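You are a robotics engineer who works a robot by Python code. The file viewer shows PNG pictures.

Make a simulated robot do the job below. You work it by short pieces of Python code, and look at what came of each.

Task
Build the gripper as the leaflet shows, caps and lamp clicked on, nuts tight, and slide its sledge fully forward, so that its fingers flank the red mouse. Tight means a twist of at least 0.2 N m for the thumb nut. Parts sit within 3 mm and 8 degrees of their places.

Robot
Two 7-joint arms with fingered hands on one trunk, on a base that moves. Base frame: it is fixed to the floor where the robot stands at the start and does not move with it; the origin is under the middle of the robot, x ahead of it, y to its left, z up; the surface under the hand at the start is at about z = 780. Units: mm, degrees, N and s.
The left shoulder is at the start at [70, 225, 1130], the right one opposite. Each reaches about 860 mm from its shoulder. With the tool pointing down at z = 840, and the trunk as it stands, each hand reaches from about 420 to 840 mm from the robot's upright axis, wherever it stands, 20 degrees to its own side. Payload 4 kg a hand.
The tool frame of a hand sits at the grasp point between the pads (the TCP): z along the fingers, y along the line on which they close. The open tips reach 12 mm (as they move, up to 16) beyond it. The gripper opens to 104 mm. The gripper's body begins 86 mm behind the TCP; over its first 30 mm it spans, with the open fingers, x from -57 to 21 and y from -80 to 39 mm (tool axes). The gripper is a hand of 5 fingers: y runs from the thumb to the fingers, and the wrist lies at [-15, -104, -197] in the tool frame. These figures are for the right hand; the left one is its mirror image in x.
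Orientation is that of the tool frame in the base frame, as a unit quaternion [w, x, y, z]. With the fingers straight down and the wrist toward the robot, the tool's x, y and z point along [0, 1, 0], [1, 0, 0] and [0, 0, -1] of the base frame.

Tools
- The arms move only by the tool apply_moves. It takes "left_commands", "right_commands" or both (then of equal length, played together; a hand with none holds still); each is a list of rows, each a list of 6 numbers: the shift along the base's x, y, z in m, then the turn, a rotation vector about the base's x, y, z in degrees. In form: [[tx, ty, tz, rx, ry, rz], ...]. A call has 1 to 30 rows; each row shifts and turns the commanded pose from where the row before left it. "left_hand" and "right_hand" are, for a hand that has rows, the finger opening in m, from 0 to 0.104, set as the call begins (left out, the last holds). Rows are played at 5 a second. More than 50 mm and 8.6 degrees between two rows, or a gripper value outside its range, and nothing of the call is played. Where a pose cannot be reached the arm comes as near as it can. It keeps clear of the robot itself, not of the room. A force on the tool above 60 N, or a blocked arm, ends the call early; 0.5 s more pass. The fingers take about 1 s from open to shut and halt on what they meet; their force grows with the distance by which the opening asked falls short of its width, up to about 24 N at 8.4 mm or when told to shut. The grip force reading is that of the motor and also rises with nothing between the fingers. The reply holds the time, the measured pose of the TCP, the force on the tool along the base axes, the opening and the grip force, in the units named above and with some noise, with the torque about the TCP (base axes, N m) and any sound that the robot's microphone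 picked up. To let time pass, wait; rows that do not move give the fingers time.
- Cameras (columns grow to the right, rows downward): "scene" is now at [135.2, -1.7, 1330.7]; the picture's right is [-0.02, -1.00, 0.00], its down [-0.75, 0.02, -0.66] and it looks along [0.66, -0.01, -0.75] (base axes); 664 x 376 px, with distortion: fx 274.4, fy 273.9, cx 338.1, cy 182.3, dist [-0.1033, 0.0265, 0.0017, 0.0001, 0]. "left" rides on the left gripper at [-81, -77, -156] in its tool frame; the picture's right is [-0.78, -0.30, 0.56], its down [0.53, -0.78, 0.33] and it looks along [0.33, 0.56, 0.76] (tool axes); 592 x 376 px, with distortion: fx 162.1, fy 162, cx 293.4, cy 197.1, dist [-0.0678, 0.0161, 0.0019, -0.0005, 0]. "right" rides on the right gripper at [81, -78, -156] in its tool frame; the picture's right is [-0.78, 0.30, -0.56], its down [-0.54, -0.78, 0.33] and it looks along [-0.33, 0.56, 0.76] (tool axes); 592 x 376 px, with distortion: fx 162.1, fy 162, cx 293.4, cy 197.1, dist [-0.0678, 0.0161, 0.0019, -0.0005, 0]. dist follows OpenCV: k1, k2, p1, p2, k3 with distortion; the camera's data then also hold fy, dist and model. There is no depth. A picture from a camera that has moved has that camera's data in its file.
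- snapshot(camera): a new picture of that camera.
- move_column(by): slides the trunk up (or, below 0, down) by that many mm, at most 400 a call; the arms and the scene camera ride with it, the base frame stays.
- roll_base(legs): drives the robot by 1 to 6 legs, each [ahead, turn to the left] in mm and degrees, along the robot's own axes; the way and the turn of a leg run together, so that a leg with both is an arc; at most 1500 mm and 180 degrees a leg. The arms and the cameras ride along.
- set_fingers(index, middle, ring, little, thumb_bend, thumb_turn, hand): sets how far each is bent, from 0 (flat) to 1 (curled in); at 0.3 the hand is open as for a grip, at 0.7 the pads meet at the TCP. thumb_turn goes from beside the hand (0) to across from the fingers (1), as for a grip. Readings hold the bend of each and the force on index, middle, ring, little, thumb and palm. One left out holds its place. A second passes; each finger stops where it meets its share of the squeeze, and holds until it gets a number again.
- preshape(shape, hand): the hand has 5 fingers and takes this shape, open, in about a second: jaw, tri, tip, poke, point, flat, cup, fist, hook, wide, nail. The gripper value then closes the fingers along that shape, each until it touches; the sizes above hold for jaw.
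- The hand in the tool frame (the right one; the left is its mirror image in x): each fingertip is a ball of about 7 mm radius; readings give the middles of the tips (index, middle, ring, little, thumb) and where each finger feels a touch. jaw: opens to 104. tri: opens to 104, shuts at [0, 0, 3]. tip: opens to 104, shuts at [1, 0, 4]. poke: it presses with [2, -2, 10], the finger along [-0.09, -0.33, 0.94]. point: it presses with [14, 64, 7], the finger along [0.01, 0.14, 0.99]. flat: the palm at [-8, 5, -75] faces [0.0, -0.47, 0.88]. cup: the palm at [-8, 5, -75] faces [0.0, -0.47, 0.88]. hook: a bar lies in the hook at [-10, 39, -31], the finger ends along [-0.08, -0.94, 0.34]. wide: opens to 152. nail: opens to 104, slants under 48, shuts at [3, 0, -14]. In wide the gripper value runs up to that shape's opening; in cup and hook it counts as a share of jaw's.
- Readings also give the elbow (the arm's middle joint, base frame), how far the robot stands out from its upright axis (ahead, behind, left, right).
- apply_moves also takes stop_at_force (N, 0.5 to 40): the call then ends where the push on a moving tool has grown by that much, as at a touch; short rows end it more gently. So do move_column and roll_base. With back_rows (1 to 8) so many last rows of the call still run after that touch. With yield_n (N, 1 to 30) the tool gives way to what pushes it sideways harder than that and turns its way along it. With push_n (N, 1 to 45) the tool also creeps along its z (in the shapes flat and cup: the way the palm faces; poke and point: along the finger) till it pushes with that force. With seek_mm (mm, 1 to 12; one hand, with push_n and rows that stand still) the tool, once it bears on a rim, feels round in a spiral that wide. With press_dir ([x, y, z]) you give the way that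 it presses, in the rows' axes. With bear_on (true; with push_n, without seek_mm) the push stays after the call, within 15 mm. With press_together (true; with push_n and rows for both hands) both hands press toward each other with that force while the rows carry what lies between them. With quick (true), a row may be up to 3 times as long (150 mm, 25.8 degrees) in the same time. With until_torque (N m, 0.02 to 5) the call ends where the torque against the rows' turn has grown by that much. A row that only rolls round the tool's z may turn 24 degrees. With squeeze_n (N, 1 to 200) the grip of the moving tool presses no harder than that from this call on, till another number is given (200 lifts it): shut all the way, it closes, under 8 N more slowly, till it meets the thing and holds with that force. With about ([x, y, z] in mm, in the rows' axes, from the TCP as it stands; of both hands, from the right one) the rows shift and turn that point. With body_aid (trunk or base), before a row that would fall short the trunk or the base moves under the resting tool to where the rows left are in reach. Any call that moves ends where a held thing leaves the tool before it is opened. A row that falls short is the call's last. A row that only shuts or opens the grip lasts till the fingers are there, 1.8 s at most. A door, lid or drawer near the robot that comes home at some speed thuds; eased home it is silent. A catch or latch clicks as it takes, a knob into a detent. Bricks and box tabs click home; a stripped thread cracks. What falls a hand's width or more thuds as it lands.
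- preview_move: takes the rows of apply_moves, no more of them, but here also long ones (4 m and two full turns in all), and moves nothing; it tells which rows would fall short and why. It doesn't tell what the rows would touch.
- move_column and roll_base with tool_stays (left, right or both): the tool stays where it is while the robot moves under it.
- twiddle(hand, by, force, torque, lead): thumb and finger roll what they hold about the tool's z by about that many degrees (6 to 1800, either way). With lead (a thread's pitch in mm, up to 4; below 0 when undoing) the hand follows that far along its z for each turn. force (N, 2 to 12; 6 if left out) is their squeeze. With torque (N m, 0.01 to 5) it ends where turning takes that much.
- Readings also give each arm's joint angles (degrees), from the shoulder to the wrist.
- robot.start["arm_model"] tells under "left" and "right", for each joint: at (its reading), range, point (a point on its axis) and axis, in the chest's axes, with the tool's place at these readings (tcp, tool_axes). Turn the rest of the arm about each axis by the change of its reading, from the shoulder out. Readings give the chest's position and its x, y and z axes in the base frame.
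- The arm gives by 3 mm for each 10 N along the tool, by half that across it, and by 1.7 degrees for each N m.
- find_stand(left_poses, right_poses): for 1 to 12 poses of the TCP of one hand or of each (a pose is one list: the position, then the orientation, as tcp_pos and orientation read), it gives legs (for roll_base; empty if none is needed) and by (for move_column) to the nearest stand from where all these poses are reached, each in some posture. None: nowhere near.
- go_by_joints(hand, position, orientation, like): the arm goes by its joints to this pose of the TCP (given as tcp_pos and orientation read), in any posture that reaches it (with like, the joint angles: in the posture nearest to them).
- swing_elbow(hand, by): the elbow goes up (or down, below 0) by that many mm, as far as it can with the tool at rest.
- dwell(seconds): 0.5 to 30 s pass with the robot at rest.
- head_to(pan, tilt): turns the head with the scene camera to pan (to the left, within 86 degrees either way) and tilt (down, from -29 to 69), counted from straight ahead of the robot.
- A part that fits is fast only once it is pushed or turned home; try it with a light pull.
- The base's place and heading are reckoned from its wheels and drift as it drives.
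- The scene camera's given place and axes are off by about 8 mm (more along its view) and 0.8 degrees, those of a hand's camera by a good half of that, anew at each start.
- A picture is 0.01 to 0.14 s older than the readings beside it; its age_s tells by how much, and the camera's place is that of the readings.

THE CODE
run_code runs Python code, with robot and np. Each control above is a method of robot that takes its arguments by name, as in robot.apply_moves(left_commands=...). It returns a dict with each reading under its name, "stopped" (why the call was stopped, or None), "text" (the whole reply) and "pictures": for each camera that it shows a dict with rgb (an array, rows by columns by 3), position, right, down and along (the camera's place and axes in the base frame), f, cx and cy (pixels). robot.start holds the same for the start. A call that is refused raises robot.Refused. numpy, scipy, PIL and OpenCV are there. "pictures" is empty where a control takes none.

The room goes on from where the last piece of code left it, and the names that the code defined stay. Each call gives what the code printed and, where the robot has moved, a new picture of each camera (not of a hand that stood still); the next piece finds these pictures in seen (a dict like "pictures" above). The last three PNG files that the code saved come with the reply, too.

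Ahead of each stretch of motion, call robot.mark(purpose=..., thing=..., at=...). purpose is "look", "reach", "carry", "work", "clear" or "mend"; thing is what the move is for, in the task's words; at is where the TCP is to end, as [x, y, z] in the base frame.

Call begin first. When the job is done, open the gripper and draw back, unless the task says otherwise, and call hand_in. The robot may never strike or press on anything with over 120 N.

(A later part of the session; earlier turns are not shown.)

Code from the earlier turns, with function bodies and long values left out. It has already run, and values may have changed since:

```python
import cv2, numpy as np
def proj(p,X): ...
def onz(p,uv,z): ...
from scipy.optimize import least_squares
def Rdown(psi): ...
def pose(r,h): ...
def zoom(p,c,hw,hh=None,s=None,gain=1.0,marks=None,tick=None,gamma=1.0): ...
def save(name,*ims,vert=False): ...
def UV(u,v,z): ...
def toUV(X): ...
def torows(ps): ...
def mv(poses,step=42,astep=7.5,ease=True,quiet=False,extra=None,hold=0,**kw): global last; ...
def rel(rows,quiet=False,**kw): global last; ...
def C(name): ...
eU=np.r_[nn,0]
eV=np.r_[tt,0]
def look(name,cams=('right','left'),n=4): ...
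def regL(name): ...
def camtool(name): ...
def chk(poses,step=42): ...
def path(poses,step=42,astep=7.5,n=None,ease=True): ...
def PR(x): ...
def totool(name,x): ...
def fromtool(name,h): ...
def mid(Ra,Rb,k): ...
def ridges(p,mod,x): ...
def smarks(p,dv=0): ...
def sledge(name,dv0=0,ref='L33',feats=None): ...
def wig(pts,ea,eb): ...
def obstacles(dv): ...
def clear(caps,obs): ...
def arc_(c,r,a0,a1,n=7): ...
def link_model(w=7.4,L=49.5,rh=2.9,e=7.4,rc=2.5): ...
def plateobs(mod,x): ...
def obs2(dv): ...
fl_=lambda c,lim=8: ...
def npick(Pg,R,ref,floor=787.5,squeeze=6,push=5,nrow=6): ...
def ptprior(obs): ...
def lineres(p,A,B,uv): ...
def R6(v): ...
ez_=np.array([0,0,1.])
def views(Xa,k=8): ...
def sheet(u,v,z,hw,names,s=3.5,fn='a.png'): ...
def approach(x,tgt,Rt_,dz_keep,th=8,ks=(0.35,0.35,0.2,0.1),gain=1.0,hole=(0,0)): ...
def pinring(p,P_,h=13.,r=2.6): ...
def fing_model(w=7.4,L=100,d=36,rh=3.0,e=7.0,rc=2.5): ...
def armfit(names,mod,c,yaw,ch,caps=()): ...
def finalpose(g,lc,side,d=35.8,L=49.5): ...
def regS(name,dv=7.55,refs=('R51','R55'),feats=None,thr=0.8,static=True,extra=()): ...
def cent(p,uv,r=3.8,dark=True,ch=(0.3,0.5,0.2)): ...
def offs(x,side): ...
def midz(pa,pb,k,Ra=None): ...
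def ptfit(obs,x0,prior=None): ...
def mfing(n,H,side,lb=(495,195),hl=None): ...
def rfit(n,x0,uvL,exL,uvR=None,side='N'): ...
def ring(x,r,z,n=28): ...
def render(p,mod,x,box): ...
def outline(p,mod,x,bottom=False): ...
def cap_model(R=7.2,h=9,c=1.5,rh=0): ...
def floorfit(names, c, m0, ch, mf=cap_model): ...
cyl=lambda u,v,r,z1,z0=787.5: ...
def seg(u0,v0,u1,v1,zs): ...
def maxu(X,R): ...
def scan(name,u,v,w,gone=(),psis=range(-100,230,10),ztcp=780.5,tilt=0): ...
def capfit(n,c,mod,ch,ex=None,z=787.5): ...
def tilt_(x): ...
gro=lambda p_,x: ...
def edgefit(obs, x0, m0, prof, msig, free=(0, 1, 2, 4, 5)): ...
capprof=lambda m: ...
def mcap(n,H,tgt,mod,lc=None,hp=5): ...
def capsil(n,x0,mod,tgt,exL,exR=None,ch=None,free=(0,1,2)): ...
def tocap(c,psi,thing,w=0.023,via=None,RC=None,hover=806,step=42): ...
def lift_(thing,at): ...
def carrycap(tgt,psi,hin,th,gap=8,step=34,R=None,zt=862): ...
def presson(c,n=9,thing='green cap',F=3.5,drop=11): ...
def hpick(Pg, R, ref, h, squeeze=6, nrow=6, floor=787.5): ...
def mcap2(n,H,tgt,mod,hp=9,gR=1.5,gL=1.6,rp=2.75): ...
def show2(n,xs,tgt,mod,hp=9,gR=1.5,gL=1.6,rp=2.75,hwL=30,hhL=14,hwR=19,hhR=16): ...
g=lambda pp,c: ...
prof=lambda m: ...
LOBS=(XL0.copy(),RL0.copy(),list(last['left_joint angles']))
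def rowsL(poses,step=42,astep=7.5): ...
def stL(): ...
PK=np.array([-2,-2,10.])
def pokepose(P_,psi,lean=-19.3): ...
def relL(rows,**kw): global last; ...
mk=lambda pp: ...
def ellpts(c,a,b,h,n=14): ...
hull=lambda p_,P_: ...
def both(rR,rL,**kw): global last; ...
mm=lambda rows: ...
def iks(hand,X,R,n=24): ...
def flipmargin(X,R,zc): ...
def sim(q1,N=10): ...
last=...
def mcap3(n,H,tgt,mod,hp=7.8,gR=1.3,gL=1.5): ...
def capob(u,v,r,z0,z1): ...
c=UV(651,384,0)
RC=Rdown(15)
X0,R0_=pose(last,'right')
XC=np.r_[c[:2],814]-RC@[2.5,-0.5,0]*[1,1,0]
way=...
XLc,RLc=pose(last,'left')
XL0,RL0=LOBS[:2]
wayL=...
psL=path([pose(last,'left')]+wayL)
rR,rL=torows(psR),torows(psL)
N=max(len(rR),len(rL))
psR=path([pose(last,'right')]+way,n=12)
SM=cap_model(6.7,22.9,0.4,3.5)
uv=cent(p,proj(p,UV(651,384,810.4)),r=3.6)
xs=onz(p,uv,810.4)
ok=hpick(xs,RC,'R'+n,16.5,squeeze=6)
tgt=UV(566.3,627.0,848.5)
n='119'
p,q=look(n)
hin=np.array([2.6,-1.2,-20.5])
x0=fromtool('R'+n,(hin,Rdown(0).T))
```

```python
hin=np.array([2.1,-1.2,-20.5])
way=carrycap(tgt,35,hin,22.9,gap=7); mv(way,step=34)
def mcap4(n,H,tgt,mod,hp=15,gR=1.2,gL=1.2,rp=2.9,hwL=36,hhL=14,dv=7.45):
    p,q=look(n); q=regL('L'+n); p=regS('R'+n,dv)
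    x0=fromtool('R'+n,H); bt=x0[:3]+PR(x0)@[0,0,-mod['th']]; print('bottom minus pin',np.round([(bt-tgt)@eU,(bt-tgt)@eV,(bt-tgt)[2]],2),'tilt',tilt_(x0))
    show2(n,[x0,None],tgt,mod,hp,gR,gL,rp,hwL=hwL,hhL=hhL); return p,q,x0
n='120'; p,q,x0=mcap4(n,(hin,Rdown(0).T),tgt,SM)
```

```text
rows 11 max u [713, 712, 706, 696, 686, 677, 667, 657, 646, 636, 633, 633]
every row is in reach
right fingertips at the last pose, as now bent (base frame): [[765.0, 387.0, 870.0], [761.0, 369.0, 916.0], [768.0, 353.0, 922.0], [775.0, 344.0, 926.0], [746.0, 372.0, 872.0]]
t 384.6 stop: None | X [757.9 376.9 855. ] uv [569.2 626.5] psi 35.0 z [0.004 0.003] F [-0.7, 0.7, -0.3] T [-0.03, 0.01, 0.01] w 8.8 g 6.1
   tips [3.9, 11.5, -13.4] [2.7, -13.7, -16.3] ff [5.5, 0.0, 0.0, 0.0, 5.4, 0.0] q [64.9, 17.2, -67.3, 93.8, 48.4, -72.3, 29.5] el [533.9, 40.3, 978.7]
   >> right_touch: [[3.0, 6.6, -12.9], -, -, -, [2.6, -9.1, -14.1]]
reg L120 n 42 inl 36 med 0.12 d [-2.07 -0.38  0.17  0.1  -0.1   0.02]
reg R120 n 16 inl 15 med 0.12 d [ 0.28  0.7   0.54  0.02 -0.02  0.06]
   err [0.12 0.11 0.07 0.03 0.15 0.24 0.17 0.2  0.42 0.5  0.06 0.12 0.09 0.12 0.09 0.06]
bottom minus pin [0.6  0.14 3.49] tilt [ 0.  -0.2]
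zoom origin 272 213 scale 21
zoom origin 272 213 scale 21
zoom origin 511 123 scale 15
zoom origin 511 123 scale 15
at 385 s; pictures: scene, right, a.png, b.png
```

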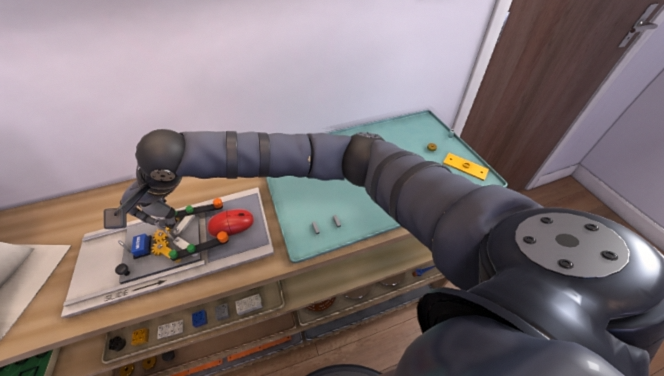

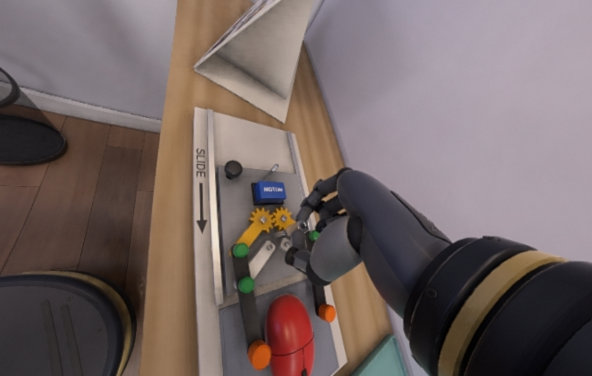

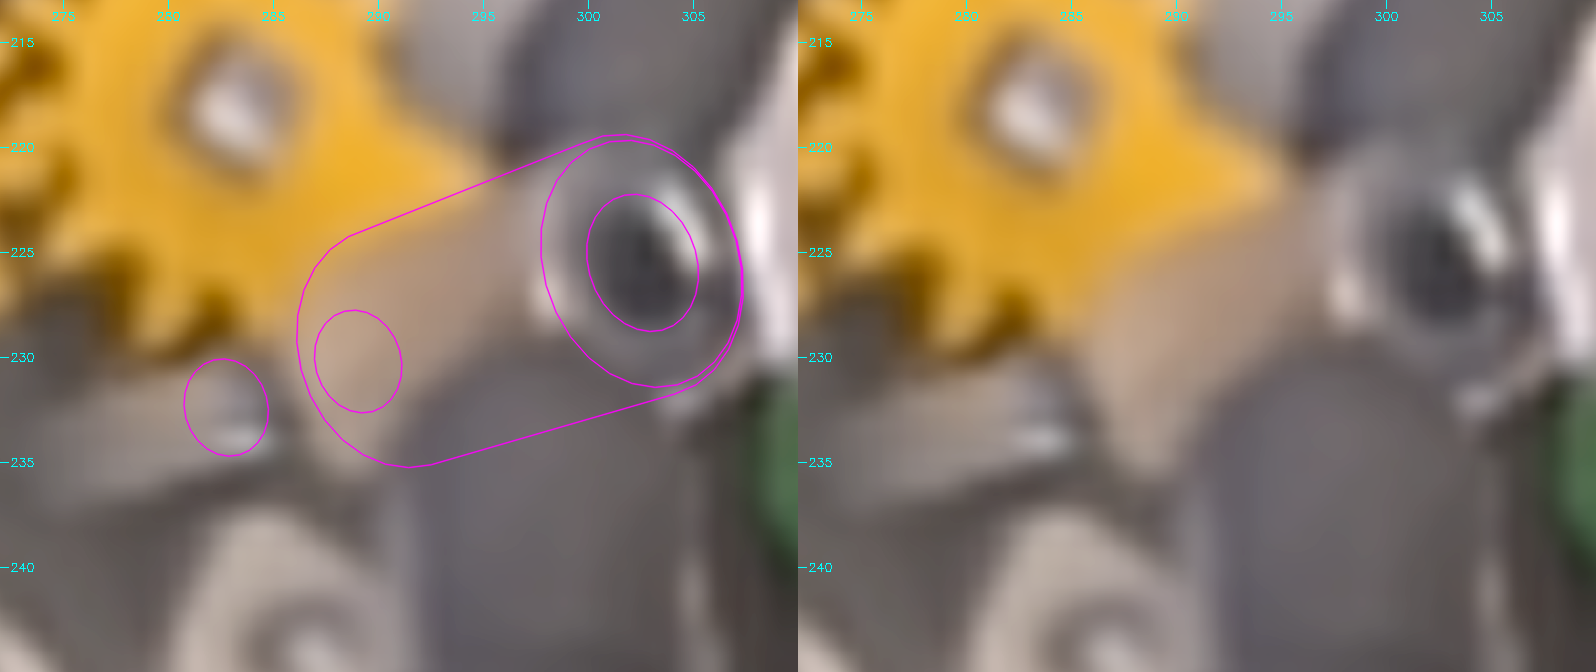

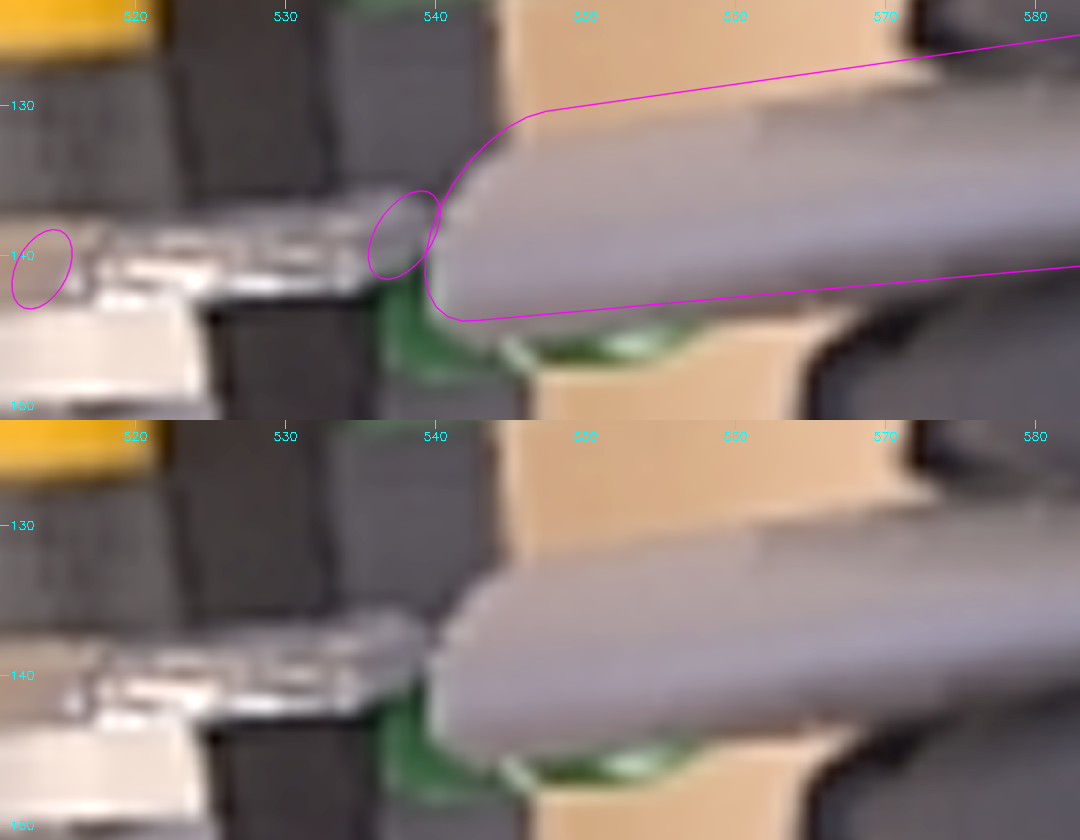

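```python
def sdist(c,a):
    c2=np.roll(c,-1,0); L2=np.maximum(((c2-c)**2).sum(1),1e-12); t=np.clip(((a-c)*(c2-c)).sum(1)/L2,0,1); d=a-c-t[:,None]*(c2-c); j=np.argmin((d**2).sum(1)); e=c2[j]-c[j]
    return (d[j][0]*e[1]-d[j][1]*e[0])/np.sqrt(L2[j])
from scipy.spatial import ConvexHull
def hullfit(obs,x0,m0,prof,msig,free=(0,1,2,4,5),tsig=10):
    x0=np.array(x0,float); free=list(free); m0=np.array(m0,float)
    def f(z):
        x=x0.copy(); x[free]=z[:len(free)]; m=z[len(free):]; pf=prof(m); rs=[]
        for k,i,pts in obs:
            p_=C(k)
            if i=='c': rs+=list((proj(p_,x[:3])-np.array(pts))/0.3); continue
            if i=='h': P2=np.vstack([proj(p_,ring(x,*a,n=120)) for a in pf]); c=P2[ConvexHull(P2).vertices]
            else: c=proj(p_,ring(x,*pf[i],n=120))
            rs+=[sdist(c,a)/0.3 for a in np.array(pts,float)]
        return np.r_[rs,(m-m0)/msig,(x[4:]-x0[4:])/tsig]
    z0=np.r_[x0[free],m0]; hs=np.r_[np.array([.05,.05,.05,.2,.2,.2])[free],0.05*np.ones(len(m0))]
    jac=lambda z:np.array([(f(z+h)-f(z-h))/(2*h.sum()) for h in np.diag(hs)]).T
    s=least_squares(f,z0,jac,x_scale=hs,loss='soft_l1'); x=x0.copy(); x[free]=s.x[:len(free)]; m=s.x[len(free):]
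    se=np.sqrt(np.diag(np.linalg.pinv(s.jac.T@s.jac))); bt=x[:3]+PR(x)@[0,0,prof(m)[-1][1]]
    print('top',np.round(toUV(x[:3]),2),'bottom',np.round(toUV(bt),2),'tilt',tilt_(x),'m',np.round(m,2),'se',np.round(se,2),'rms %.2f'%np.sqrt(np.mean(s.fun**2))); return x,m,bt
sprof=lambda m:[(m[0]-0.4,0),(m[0],-0.4),(m[0],-m[1])]
obs=[('L120','h',[(539.6,140.5),(540.3,137),(542,134.3),(545,132.3),(540.2,143.7),(542.5,145.6),(550,131.6),(560,130.3),(570,129),(575,128.3),(550,145),(560,144.2),(566,143.6)]),
     ('R120','c',(302.4,225.3)),('R120','h',[(286.2,230),(286.8,233),(288.3,235.4),(287.3,226.3),(290,224.4),(294,222.8),(307.3,228)])]
xe,me,bt=hullfit(obs,x0,[6.7,22.9],sprof,[0.3,0.3]); print(totool('R120',xe)[0])
# stud top from the left view and stored right views
for k in ('R114','R98','R87','R118','L111'): print(k,np.round(proj(C(k),tgt),1))
ims=[zoom(C(k),proj(C(k),tgt-[0,0,4]),10,10,s=16,gain=1.1,marks=pinring(C(k),tgt,15,2.9)) for k in ('R114','R98','R87','R90','L118')]
save('c.png',*ims)
show2(n,[xe,None],tgt,SM,15,1.2,1.2,2.9,hwL=36)
```

```text
top [566.29 626.91 875.27] bottom [566.17 625.71 852.25] tilt [0.3 3. ] m [ 6.61 23.05] se [0.5  0.38 0.43 1.35 1.56 0.12 0.33] rms 0.93
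[  2.53047025  -1.66563084 -20.88236783]
R114 [273.9 131. ]
R98 [299.4 143. ]
R87 [257.8 227.8]
R118 [104.   -7.4]
L111 [319.4 251.7]
zoom origin 262 123 scale 16
zoom origin 288 135 scale 16
zoom origin 246 219 scale 16
zoom origin 309 174 scale 16
zoom origin 521 130 scale 16
zoom origin 272 215 scale 21
zoom origin 272 215 scale 21
zoom origin 512 125 scale 15
zoom origin 512 125 scale 15
at 385 s; pictures: c.png, a.png, b.png
```

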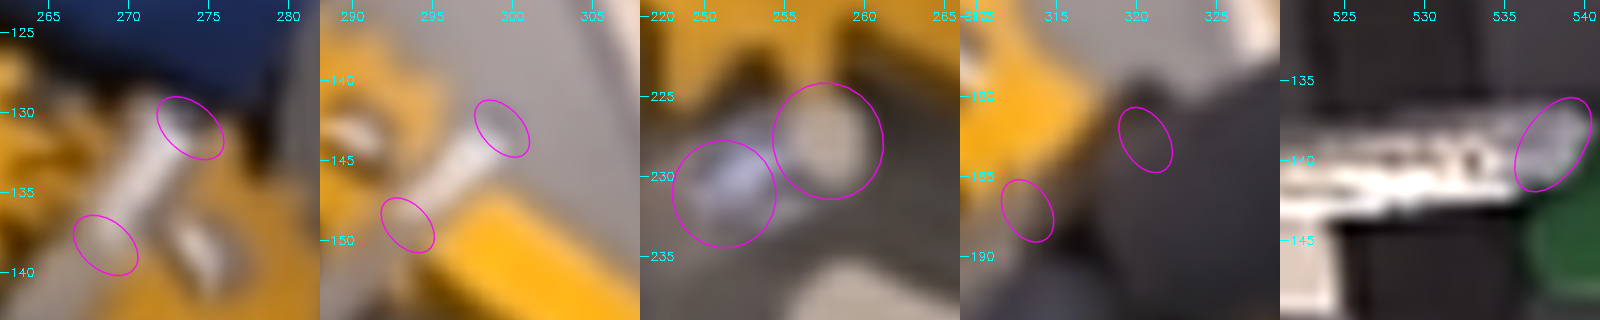

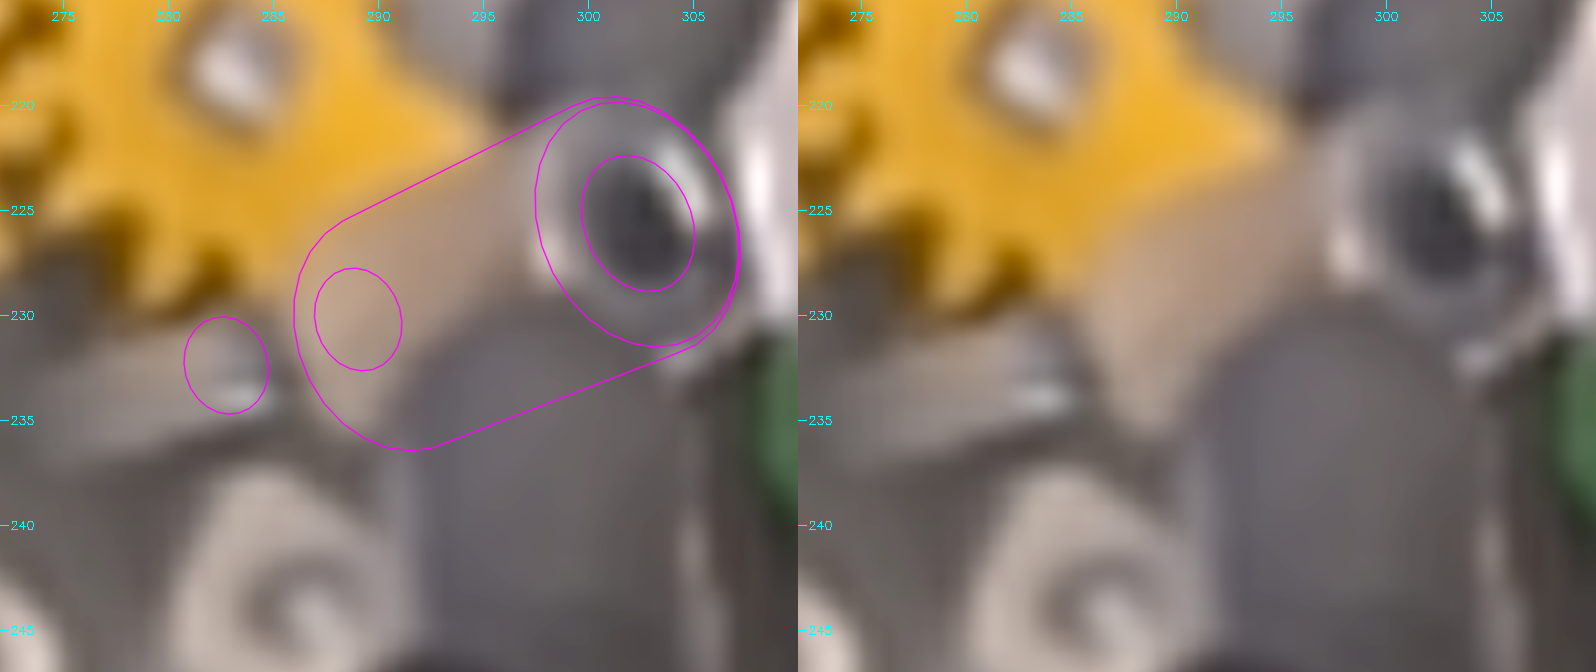

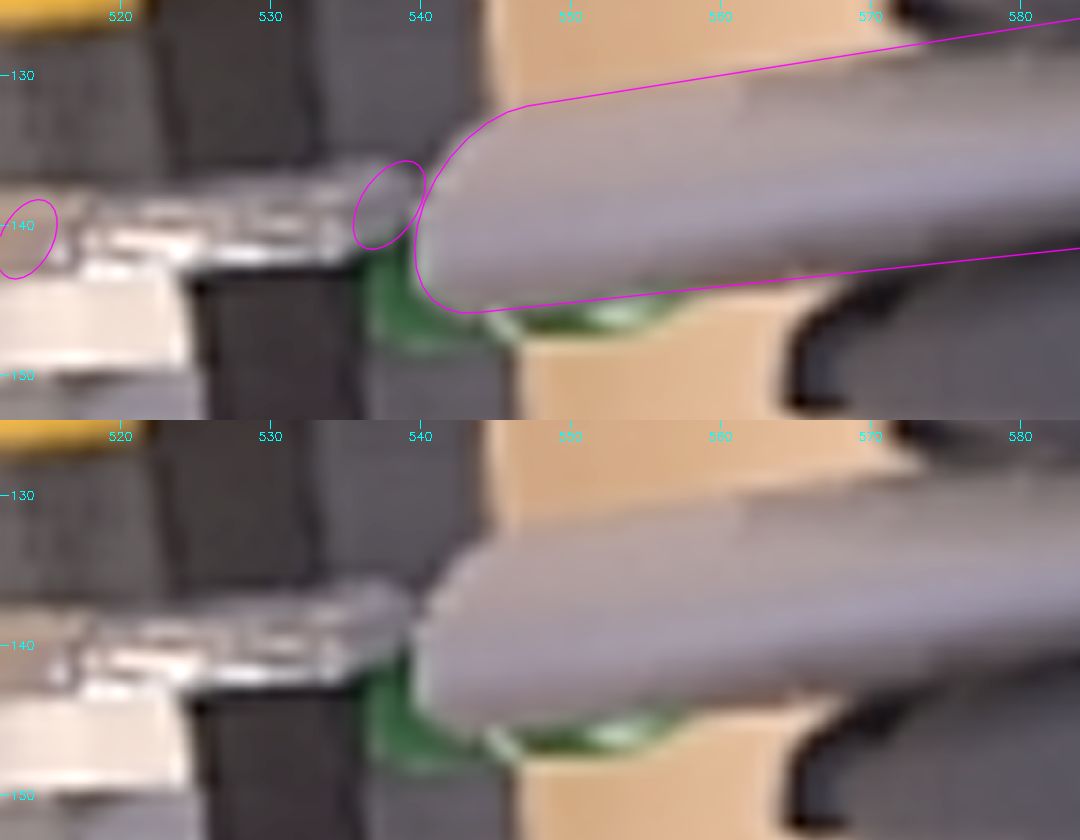

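```python
def slideon(c_,w,total,F=2.5):
    rows=[[*[float(a) for a in c_*k-0.5*ez_],*[float(a) for a in w*k]] for k in (0.6,0.4)]+[R6(-1.2*ez_)]+[R6(-1.6*ez_)]*3+[R6(-3*ez_)]
    rest=total-10; k=int(np.ceil((rest-2)/5)); rows+=[R6(-(rest-2)/k*ez_)]*k+[R6(-2*ez_)]
    return rel(rows,stop_at_force=F)
Xc,_=camtool('R120'); 
slideon(0.1*eU+1.25*eV,2.8*eU,37)
n='121'; H=totool('R120',xe); p,q,x0=mcap4(n,H,tgt,SM,hwL=45,hhL=20)
```

```text
t 387.7 stop: None | X [758.  379.5 818.7] uv [568.4 628.9] psi 35.0 z [0.024 0.051] F [0.4, -0.6, -1.1] T [-0.02, -0.02, 0.01] w 8.6 g 5.5
   tips [3.6, 10.5, -13.8] [3.4, -14.0, -15.4] ff [6.1, 0.0, 0.0, 0.0, 6.0, 0.0] q [60.4, 18.6, -68.8, 93.4, 44.9, -65.4, 29.9] el [517.4, 33.9, 957.7]
   >> right_touch: [[3.4, 5.9, -11.8], -, -, -, [3.4, -8.0, -13.8]]
reg L121 n 41 inl 37 med 0.11 d [-2.13 -0.28  0.21  0.1  -0.1   0.03]
reg R121 n 14 inl 14 med 0.15 d [ 0.42 -0.17 -0.17 -0.05 -0.01  0.05]
   err [0.11 0.07 0.17 0.19 0.16 0.14 0.29 0.19 0.08 0.04 0.04 0.08 0.16 0.16]
bottom minus pin [ -0.79   0.02 -31.43] tilt [0.2 0.1]
zoom origin 272 214 scale 21
zoom origin 272 214 scale 21
zoom origin 449 123 scale 12
zoom origin 449 123 scale 12
at 388 s; pictures: scene, right, a.png, b.png
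```

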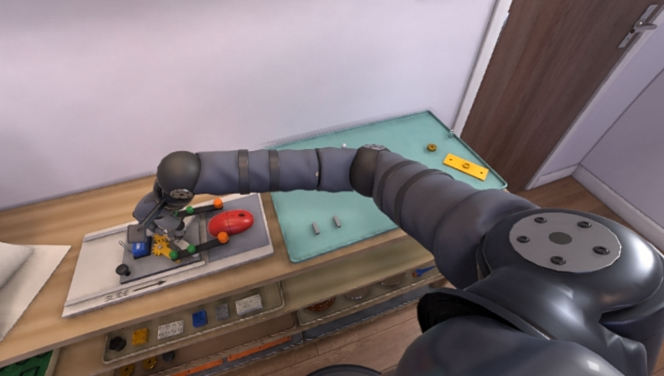

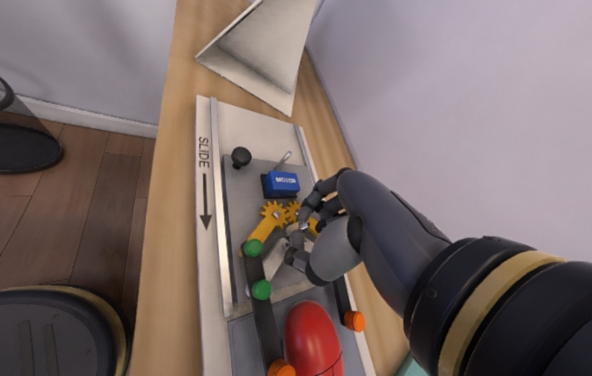

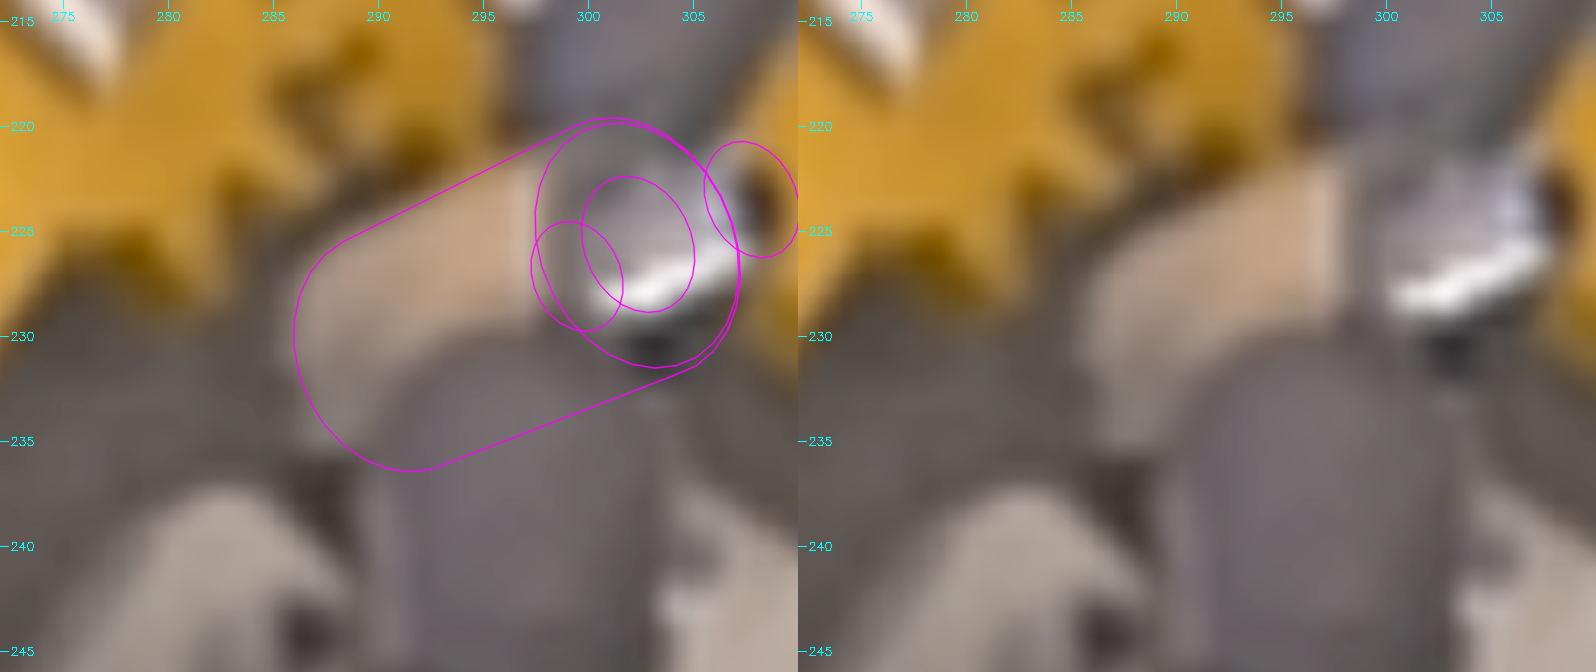

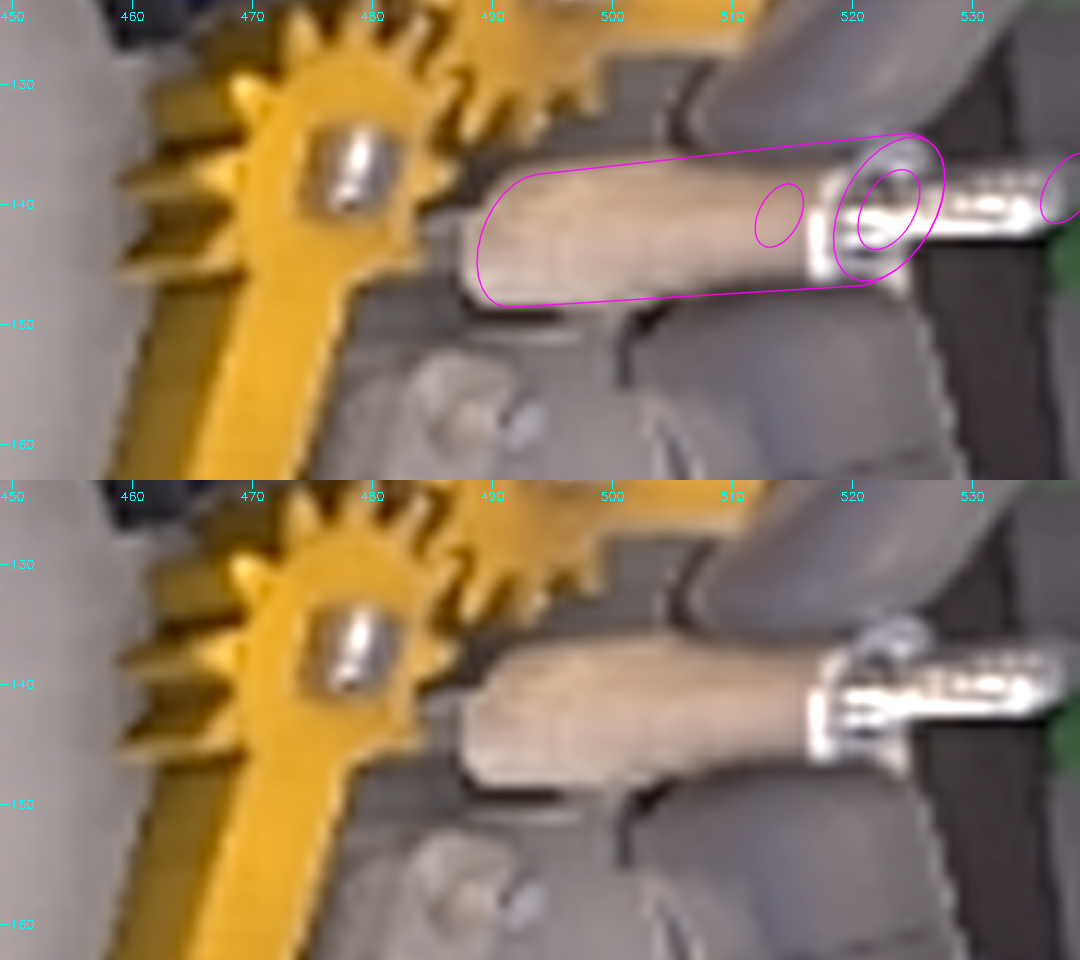

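```python
robot.mark(purpose='clear',thing='metal spacer',at=[float(v) for v in pose(last,'right')[0]+[0,0,4]])
rel([R6([0,0,-1]),R6([0,0,0]),R6([0,0,1]),R6([0,0,3])],right_hand=0.022)
def tocap2(c,psi,thing,up=34,hover=814,zt=872,RC=None,zend=None):
    X0,R0_=pose(last,'right'); RC=Rdown(psi) if RC is None else RC; XC=np.r_[c[:2],hover]-RC@[2.5,-0.5,-14]*[1,1,0]
    u=(XC-X0)*[1,1,0]; L_=np.linalg.norm(u); u/=L_
    way=[(X0+[0,0,up*0.55],R0_),(X0+[0,0,up]+u*1.5,R0_),(np.r_[X0[:2],max(zt,X0[2]+up+14)]+u*25,R0_),(np.r_[X0[:2],max(zt,X0[2]+up+14)+3]+u*L_*0.3,mid(R0_,RC,0.3)),(np.r_[XC[:2],hover+42]-u*min(80,L_*0.28),mid(R0_,RC,0.88)),(XC+[0,0,16]-u*9,RC),(XC,RC)]
    chk(way); robot.mark(purpose='reach',thing=thing,at=[float(v) for v in np.r_[XC[:2],zend or hover-24]])
    return way,RC
c=UV(667.5,-156,0)
way,RC=tocap2(c,-12,'metal spacer'); mv(way,right_hand=0.023)
n='122'; p,q=look(n); q=regL('L'+n)
uv=cent(p,proj(p,UV(667.5,-156,810.4)),r=3.6); xs=onz(p,uv,810.4); print(uv,np.round(toUV(xs),2))
save('a.png',zoom(p,uv,26,22,gain=1.2,marks=outline(p,SM,np.r_[xs,0,0,0])))
save('b.png',zoom(q,(500,140),50,24,s=10,gain=1.2,gamma=0.9,marks=outline(q,SM,np.r_[UV(566.3,627,830),0,0,0])))
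```

```text
t 388.9 stop: None | X [759.6 378.5 821.5] uv [570.2 628.6] psi 35.0 z [0.024 0.051] F [0.1, -0.7, 1.3] T [-0.03, -0.01, -0.02] w 21.7 g 0.0
   tips [1.5, 17.7, -12.8] [2.0, -18.4, -15.1] ff [0.0, 0.1, 0.0, 0.0, 0.0, 0.0] q [60.7, 18.6, -68.6, 93.4, 45.2, -65.7, 29.8] el [521.4, 35.0, 958.3]
rows 23 max u [634, 634, 637, 641, 646, 650, 655, 659, 663, 668, 672, 676, 680, 684, 688, 692, 695, 699, 703, 706, 709, 713, 715, 715]
every row is in reach
right fingertips at the last pose, as now bent (base frame): [[582.0, -393.0, 828.0], [560.0, -398.0, 865.0], [553.0, -414.0, 875.0], [549.0, -424.0, 881.0], [546.0, -385.0, 830.0]]
t 394.5 stop: None | X [ 564.2 -391.1  814.5] uv [ 667.7 -159.4] psi -12.2 z [-0.001  0.002] F [0.4, -0.2, -0.5] T [-0.02, 0.01, -0.01] w 22.3 g 0.1
   tips [1.5, 17.7, -12.8] [2.0, -18.4, -15.1] ff [0.0, 0.0, 0.0, 0.1, 0.0, 0.1] q [42.5, 90.9, -63.9, 59.5, 125.3, -40.3, -39.0] el [233.3, -186.9, 1104.6]
reg L122 n 42 inl 34 med 0.11 d [-2.03 -0.34  0.1   0.09 -0.1   0.02]
[293.61812024 230.36225845] [ 667.48 -160.67  810.4 ]
zoom origin 268 208 scale 13
zoom origin 450 116 scale 10
at 395 s; pictures: scene, right, a.png, b.png
```

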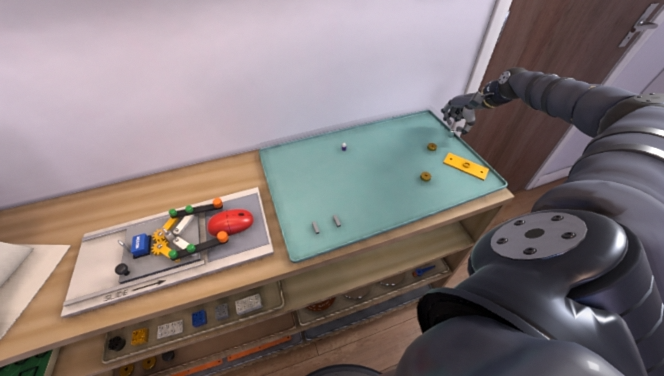

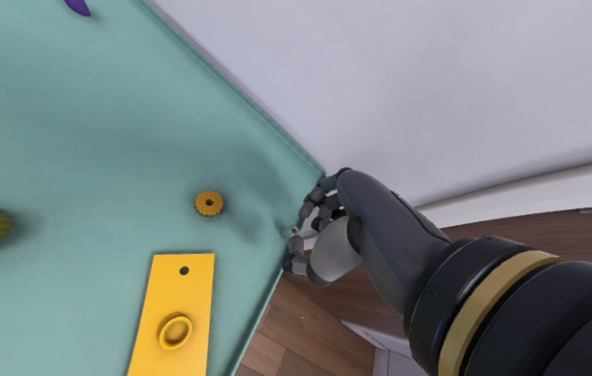

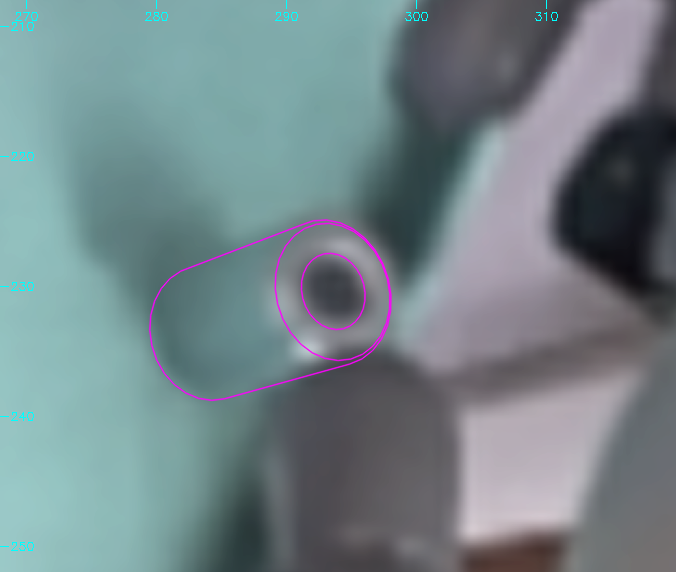

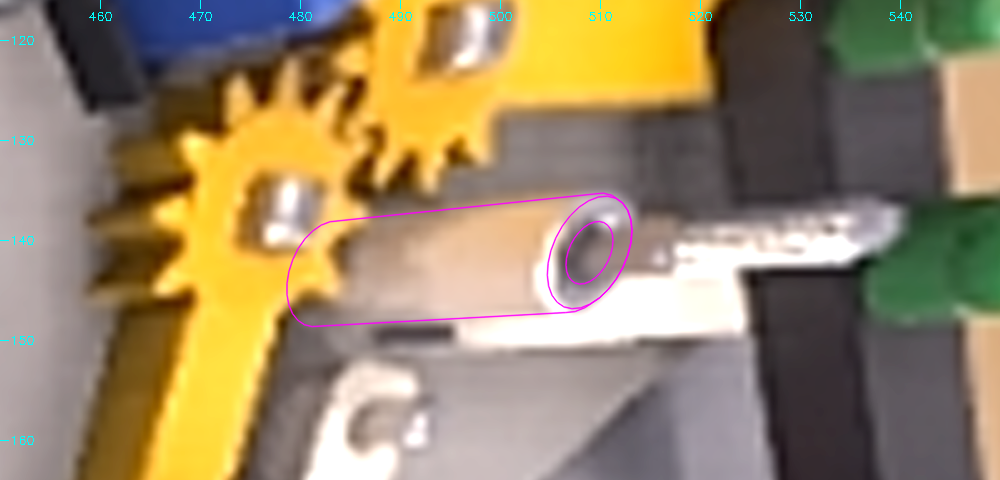

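```python
for k in ('R28','R27','R29','R88','R89','R92','R93','R122'):
    p_=C(k); o=[]
    for P_,z,r_ in ((UV(638,-70,801),801,3),(UV(579.5,-93,792.5),792.5,4.5),(UV(667.5,-158,810.4),810.4,3.6)):
        u_=proj(p_,P_)
        if not(6<u_[0]<586 and 6<u_[1]<370): o.append(None); continue
        sc=np.linalg.norm(proj(p_,P_+5.5*eU)-u_)
        u2=cent(p_,u_,r=max(3,sc)); o.append(np.round(toUV(onz(p_,u2,z))[:2],1).tolist())
    print(k,o,np.round(toUV(p_['position'])))
```

```text
R28 [[634.8, -69.3], [574.4, -92.0], [665.8, -155.6]] [605. -71. 911.]
R27 [[636.9, -68.2], [576.9, -93.0], [668.8, -156.4]] [608. -78. 940.]
R29 [[636.4, -70.5], [577.6, -94.8], [667.6, -156.9]] [607. -72. 937.]
R88 [[636.7, -69.5], [577.6, -94.4], [667.9, -157.2]] [486.  20. 964.]
R89 [[637.3, -69.4], [578.2, -94.5], [668.9, -157.8]] [488.  23. 956.]
R92 [[636.4, -68.8], [577.3, -93.7], [667.7, -155.6]] [533. -64. 940.]
R93 [[637.4, -69.1], [578.1, -94.1], [668.8, -161.9]] [534. -62. 935.]
R122 [[636.3, -68.6], [577.2, -93.0], [667.5, -160.6]] [579. -90. 972.]
at 395 s; pictures: none, as the robot has not moved
```

```python
ok=hpick(xs,RC,'R'+n,17.0,squeeze=6)
tgt=UV(566.4,715.2,848.5)
if ok: lift_('metal spacer',tgt+[0,0,-22])
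n='123'; p,q=look(n)
hin=np.array([2.4,-1.4,-20.3])
x0=fromtool('R'+n,(hin,Rdown(0).T))
save('a.png',zoom(p,(293,227),18,13,s=22,gain=1.3,gamma=0.9,marks=outline(p,SM,x0)),zoom(p,(293,227),18,13,s=22,gain=1.3,gamma=0.9))
ims=[zoom(C(k),proj(C(k),tgt-[0,0,6]),12,12,s=14,gain=1.1,marks=pinring(C(k),tgt,15,2.9)) for k in ('R120','R121','R87','L111','L122')]
save('c.png',*ims)
```

```text
move [ -0.2  -4.4 -24.2] [-0.1 -0.   0.1]
t 396.1 stop: None | X [ 562.3 -394.9  791.7] uv [ 667.3 -163.7] psi -12.2 z [0.002 0.001] F [-0.4, 0.1, 0.5] T [-0.03, -0.01, 0.03] w 22.3 g 0.0
   tips [1.5, 17.7, -12.8] [2.0, -18.4, -15.1] ff [0.0, 0.1, 0.1, 0.0, 0.0, 0.1] q [41.0, 88.2, -64.7, 55.7, 128.8, -39.1, -43.2] el [244.5, -186.6, 1092.6]
   tips z [804.5 806.8]
t 398.2 stop: None | X [ 562.3 -394.9  791.7] uv [ 667.3 -163.7] psi -12.2 z [-0.001  0.002] F [-0.1, -1.1, 0.1] T [-0.01, 0.01, 0.02] w 8.7 g 5.7
   tips [3.7, 10.8, -12.8] [2.7, -14.5, -14.9] ff [6.3, 0.0, 0.0, 0.0, 6.3, 0.0] q [41.0, 88.2, -64.7, 55.7, 128.8, -39.1, -43.2] el [244.5, -186.6, 1092.6]
   >> right_touch: [[3.1, 6.3, -11.9], -, -, -, [2.6, -7.7, -14.0]]
t 399.4 stop: None | X [ 564.  -396.5  815. ] uv [ 669.5 -164.5] psi -12.2 z [-0.001  0.002] F [-0.8, -0.1, 0.3] T [0.02, -0.01, 0.02] w 8.7 g 6.5
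   tips [3.7, 10.8, -12.8] [2.7, -14.5, -14.9] ff [6.2, 0.0, 0.0, 0.0, 6.4, 0.1] q [42.5, 90.0, -63.1, 57.4, 125.4, -41.4, -40.2] el [237.7, -185.8, 1098.4]
   >> right_touch: [[3.6, 6.2, -11.7], -, -, -, [1.8, -8.0, -13.3]]
zoom origin 275 214 scale 22
zoom origin 275 214 scale 22
zoom origin 263 155 scale 14
zoom origin 275 143 scale 14
zoom origin 217 126 scale 14
zoom origin 248 340 scale 14
zoom origin 496 50 scale 14
at 399 s; pictures: scene, right, a.png, c.png
```

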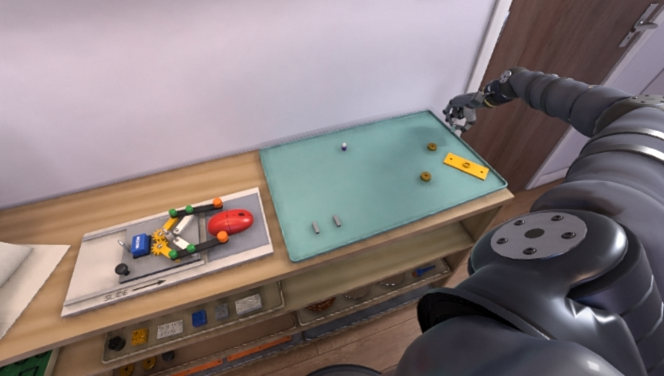

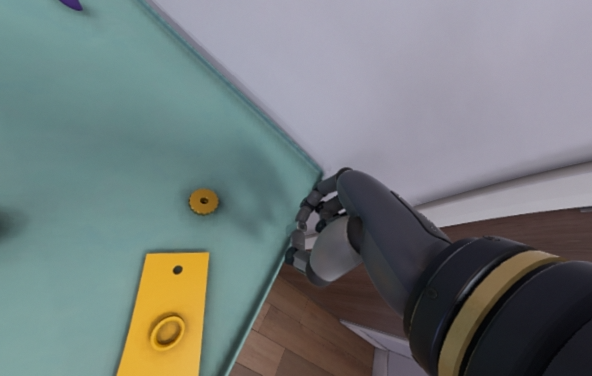

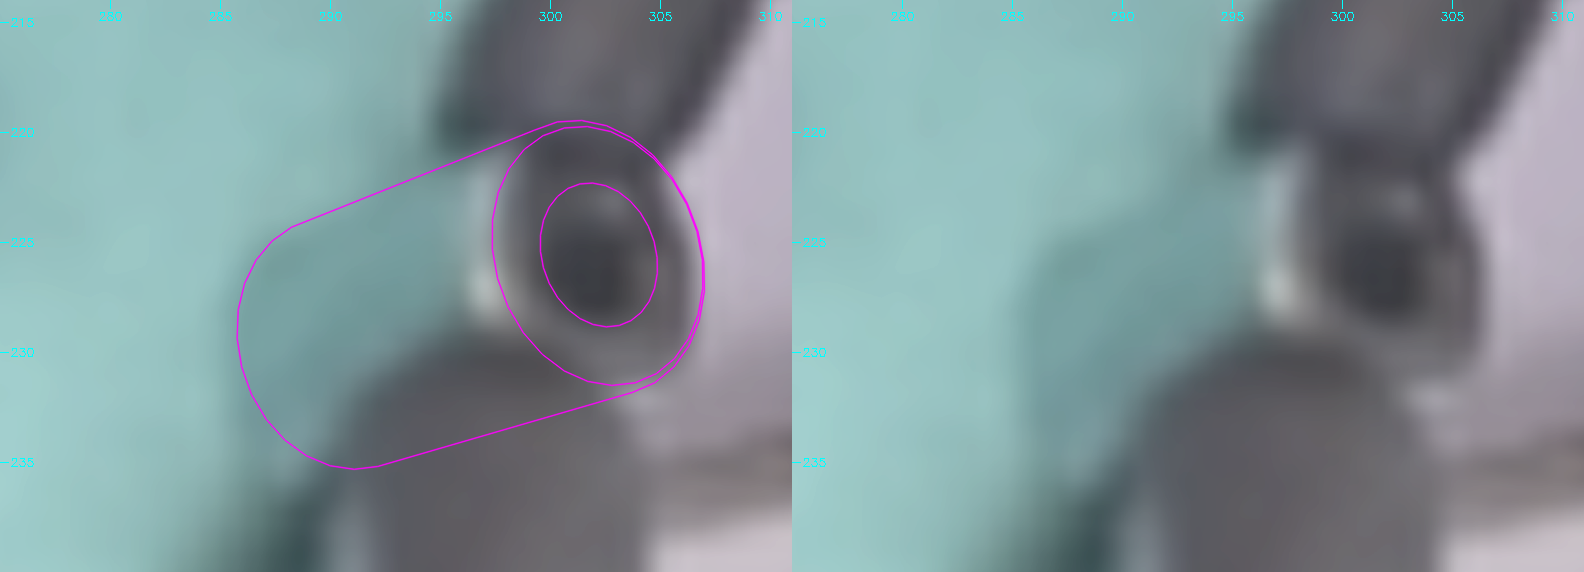

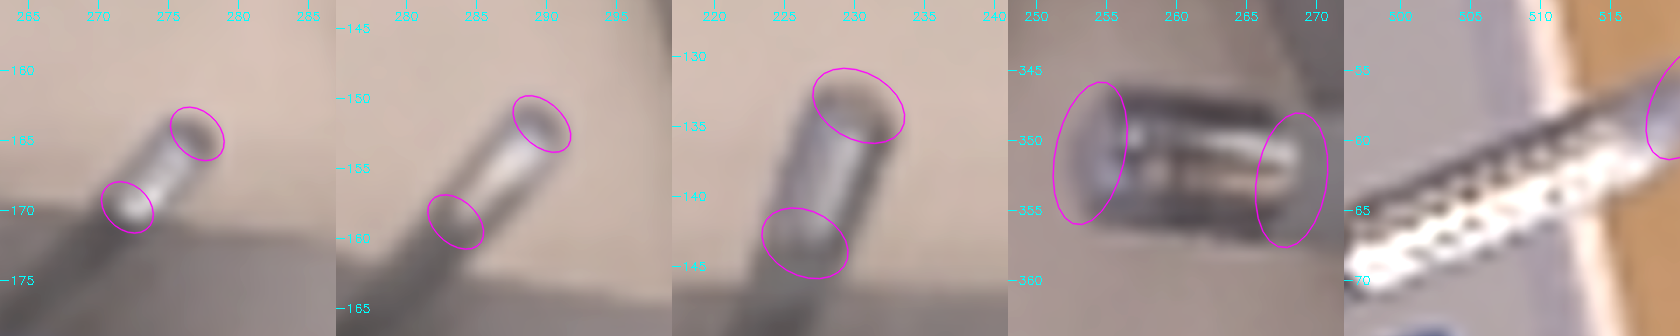

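```python
hin=np.array([2.8,-1.7,-20.0])
way=carrycap(tgt,40,hin,22.9,gap=8.5); mv(way,step=36)
n='124'; p,q,x0=mcap4(n,(hin,Rdown(0).T),tgt,SM,hwL=36,hhL=20)
```

```text
rows 30 max u [716, 716, 714, 713, 710, 708, 705, 703, 700, 697, 694, 691, 688, 685, 682, 679, 676, 673, 670, 666, 663, 660, 656, 653, 649, 646, 642, 639, 635, 634, 634]
every row is in reach
right fingertips at the last pose, as now bent (base frame): [[796.0, 471.0, 873.0], [794.0, 454.0, 919.0], [803.0, 439.0, 925.0], [811.0, 430.0, 931.0], [778.0, 454.0, 875.0]]
t 405.6 stop: None | X [790.4 464.2 860.7] uv [567.8 719.6] psi 40.1 z [0.003 0.001] F [0.3, -1.0, 0.7] T [0.01, 0.03, -0.01] w 8.6 g 6.1
   tips [3.7, 10.8, -12.8] [3.6, -12.4, -14.8] ff [5.7, 0.1, 0.1, 0.0, 5.7, 0.0] q [69.5, 2.2, -69.5, 74.6, 50.6, -67.5, 22.6] el [557.4, 126.6, 1001.0]
   >> right_touch: [[2.5, 5.8, -13.0], -, -, -, [2.0, -7.4, -14.0]]
reg L124 n 41 inl 38 med 0.10 d [-1.93 -0.21  0.12  0.09 -0.08  0.01]
reg R124 n 10 inl 8 med 0.17 d [ 0.13  0.52 -1.05  0.04  0.01  0.06]
   err [0.21 0.12 0.37 0.73 0.83 0.06 0.02 0.07 0.26 0.04]
bottom minus pin [-2.12  3.86  6.93] tilt [-0.1 -0.2]
zoom origin 272 213 scale 21
zoom origin 272 213 scale 21
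zoom origin 501 26 scale 15
zoom origin 501 26 scale 15
at 406 s; pictures: scene, right, a.png, b.png
```

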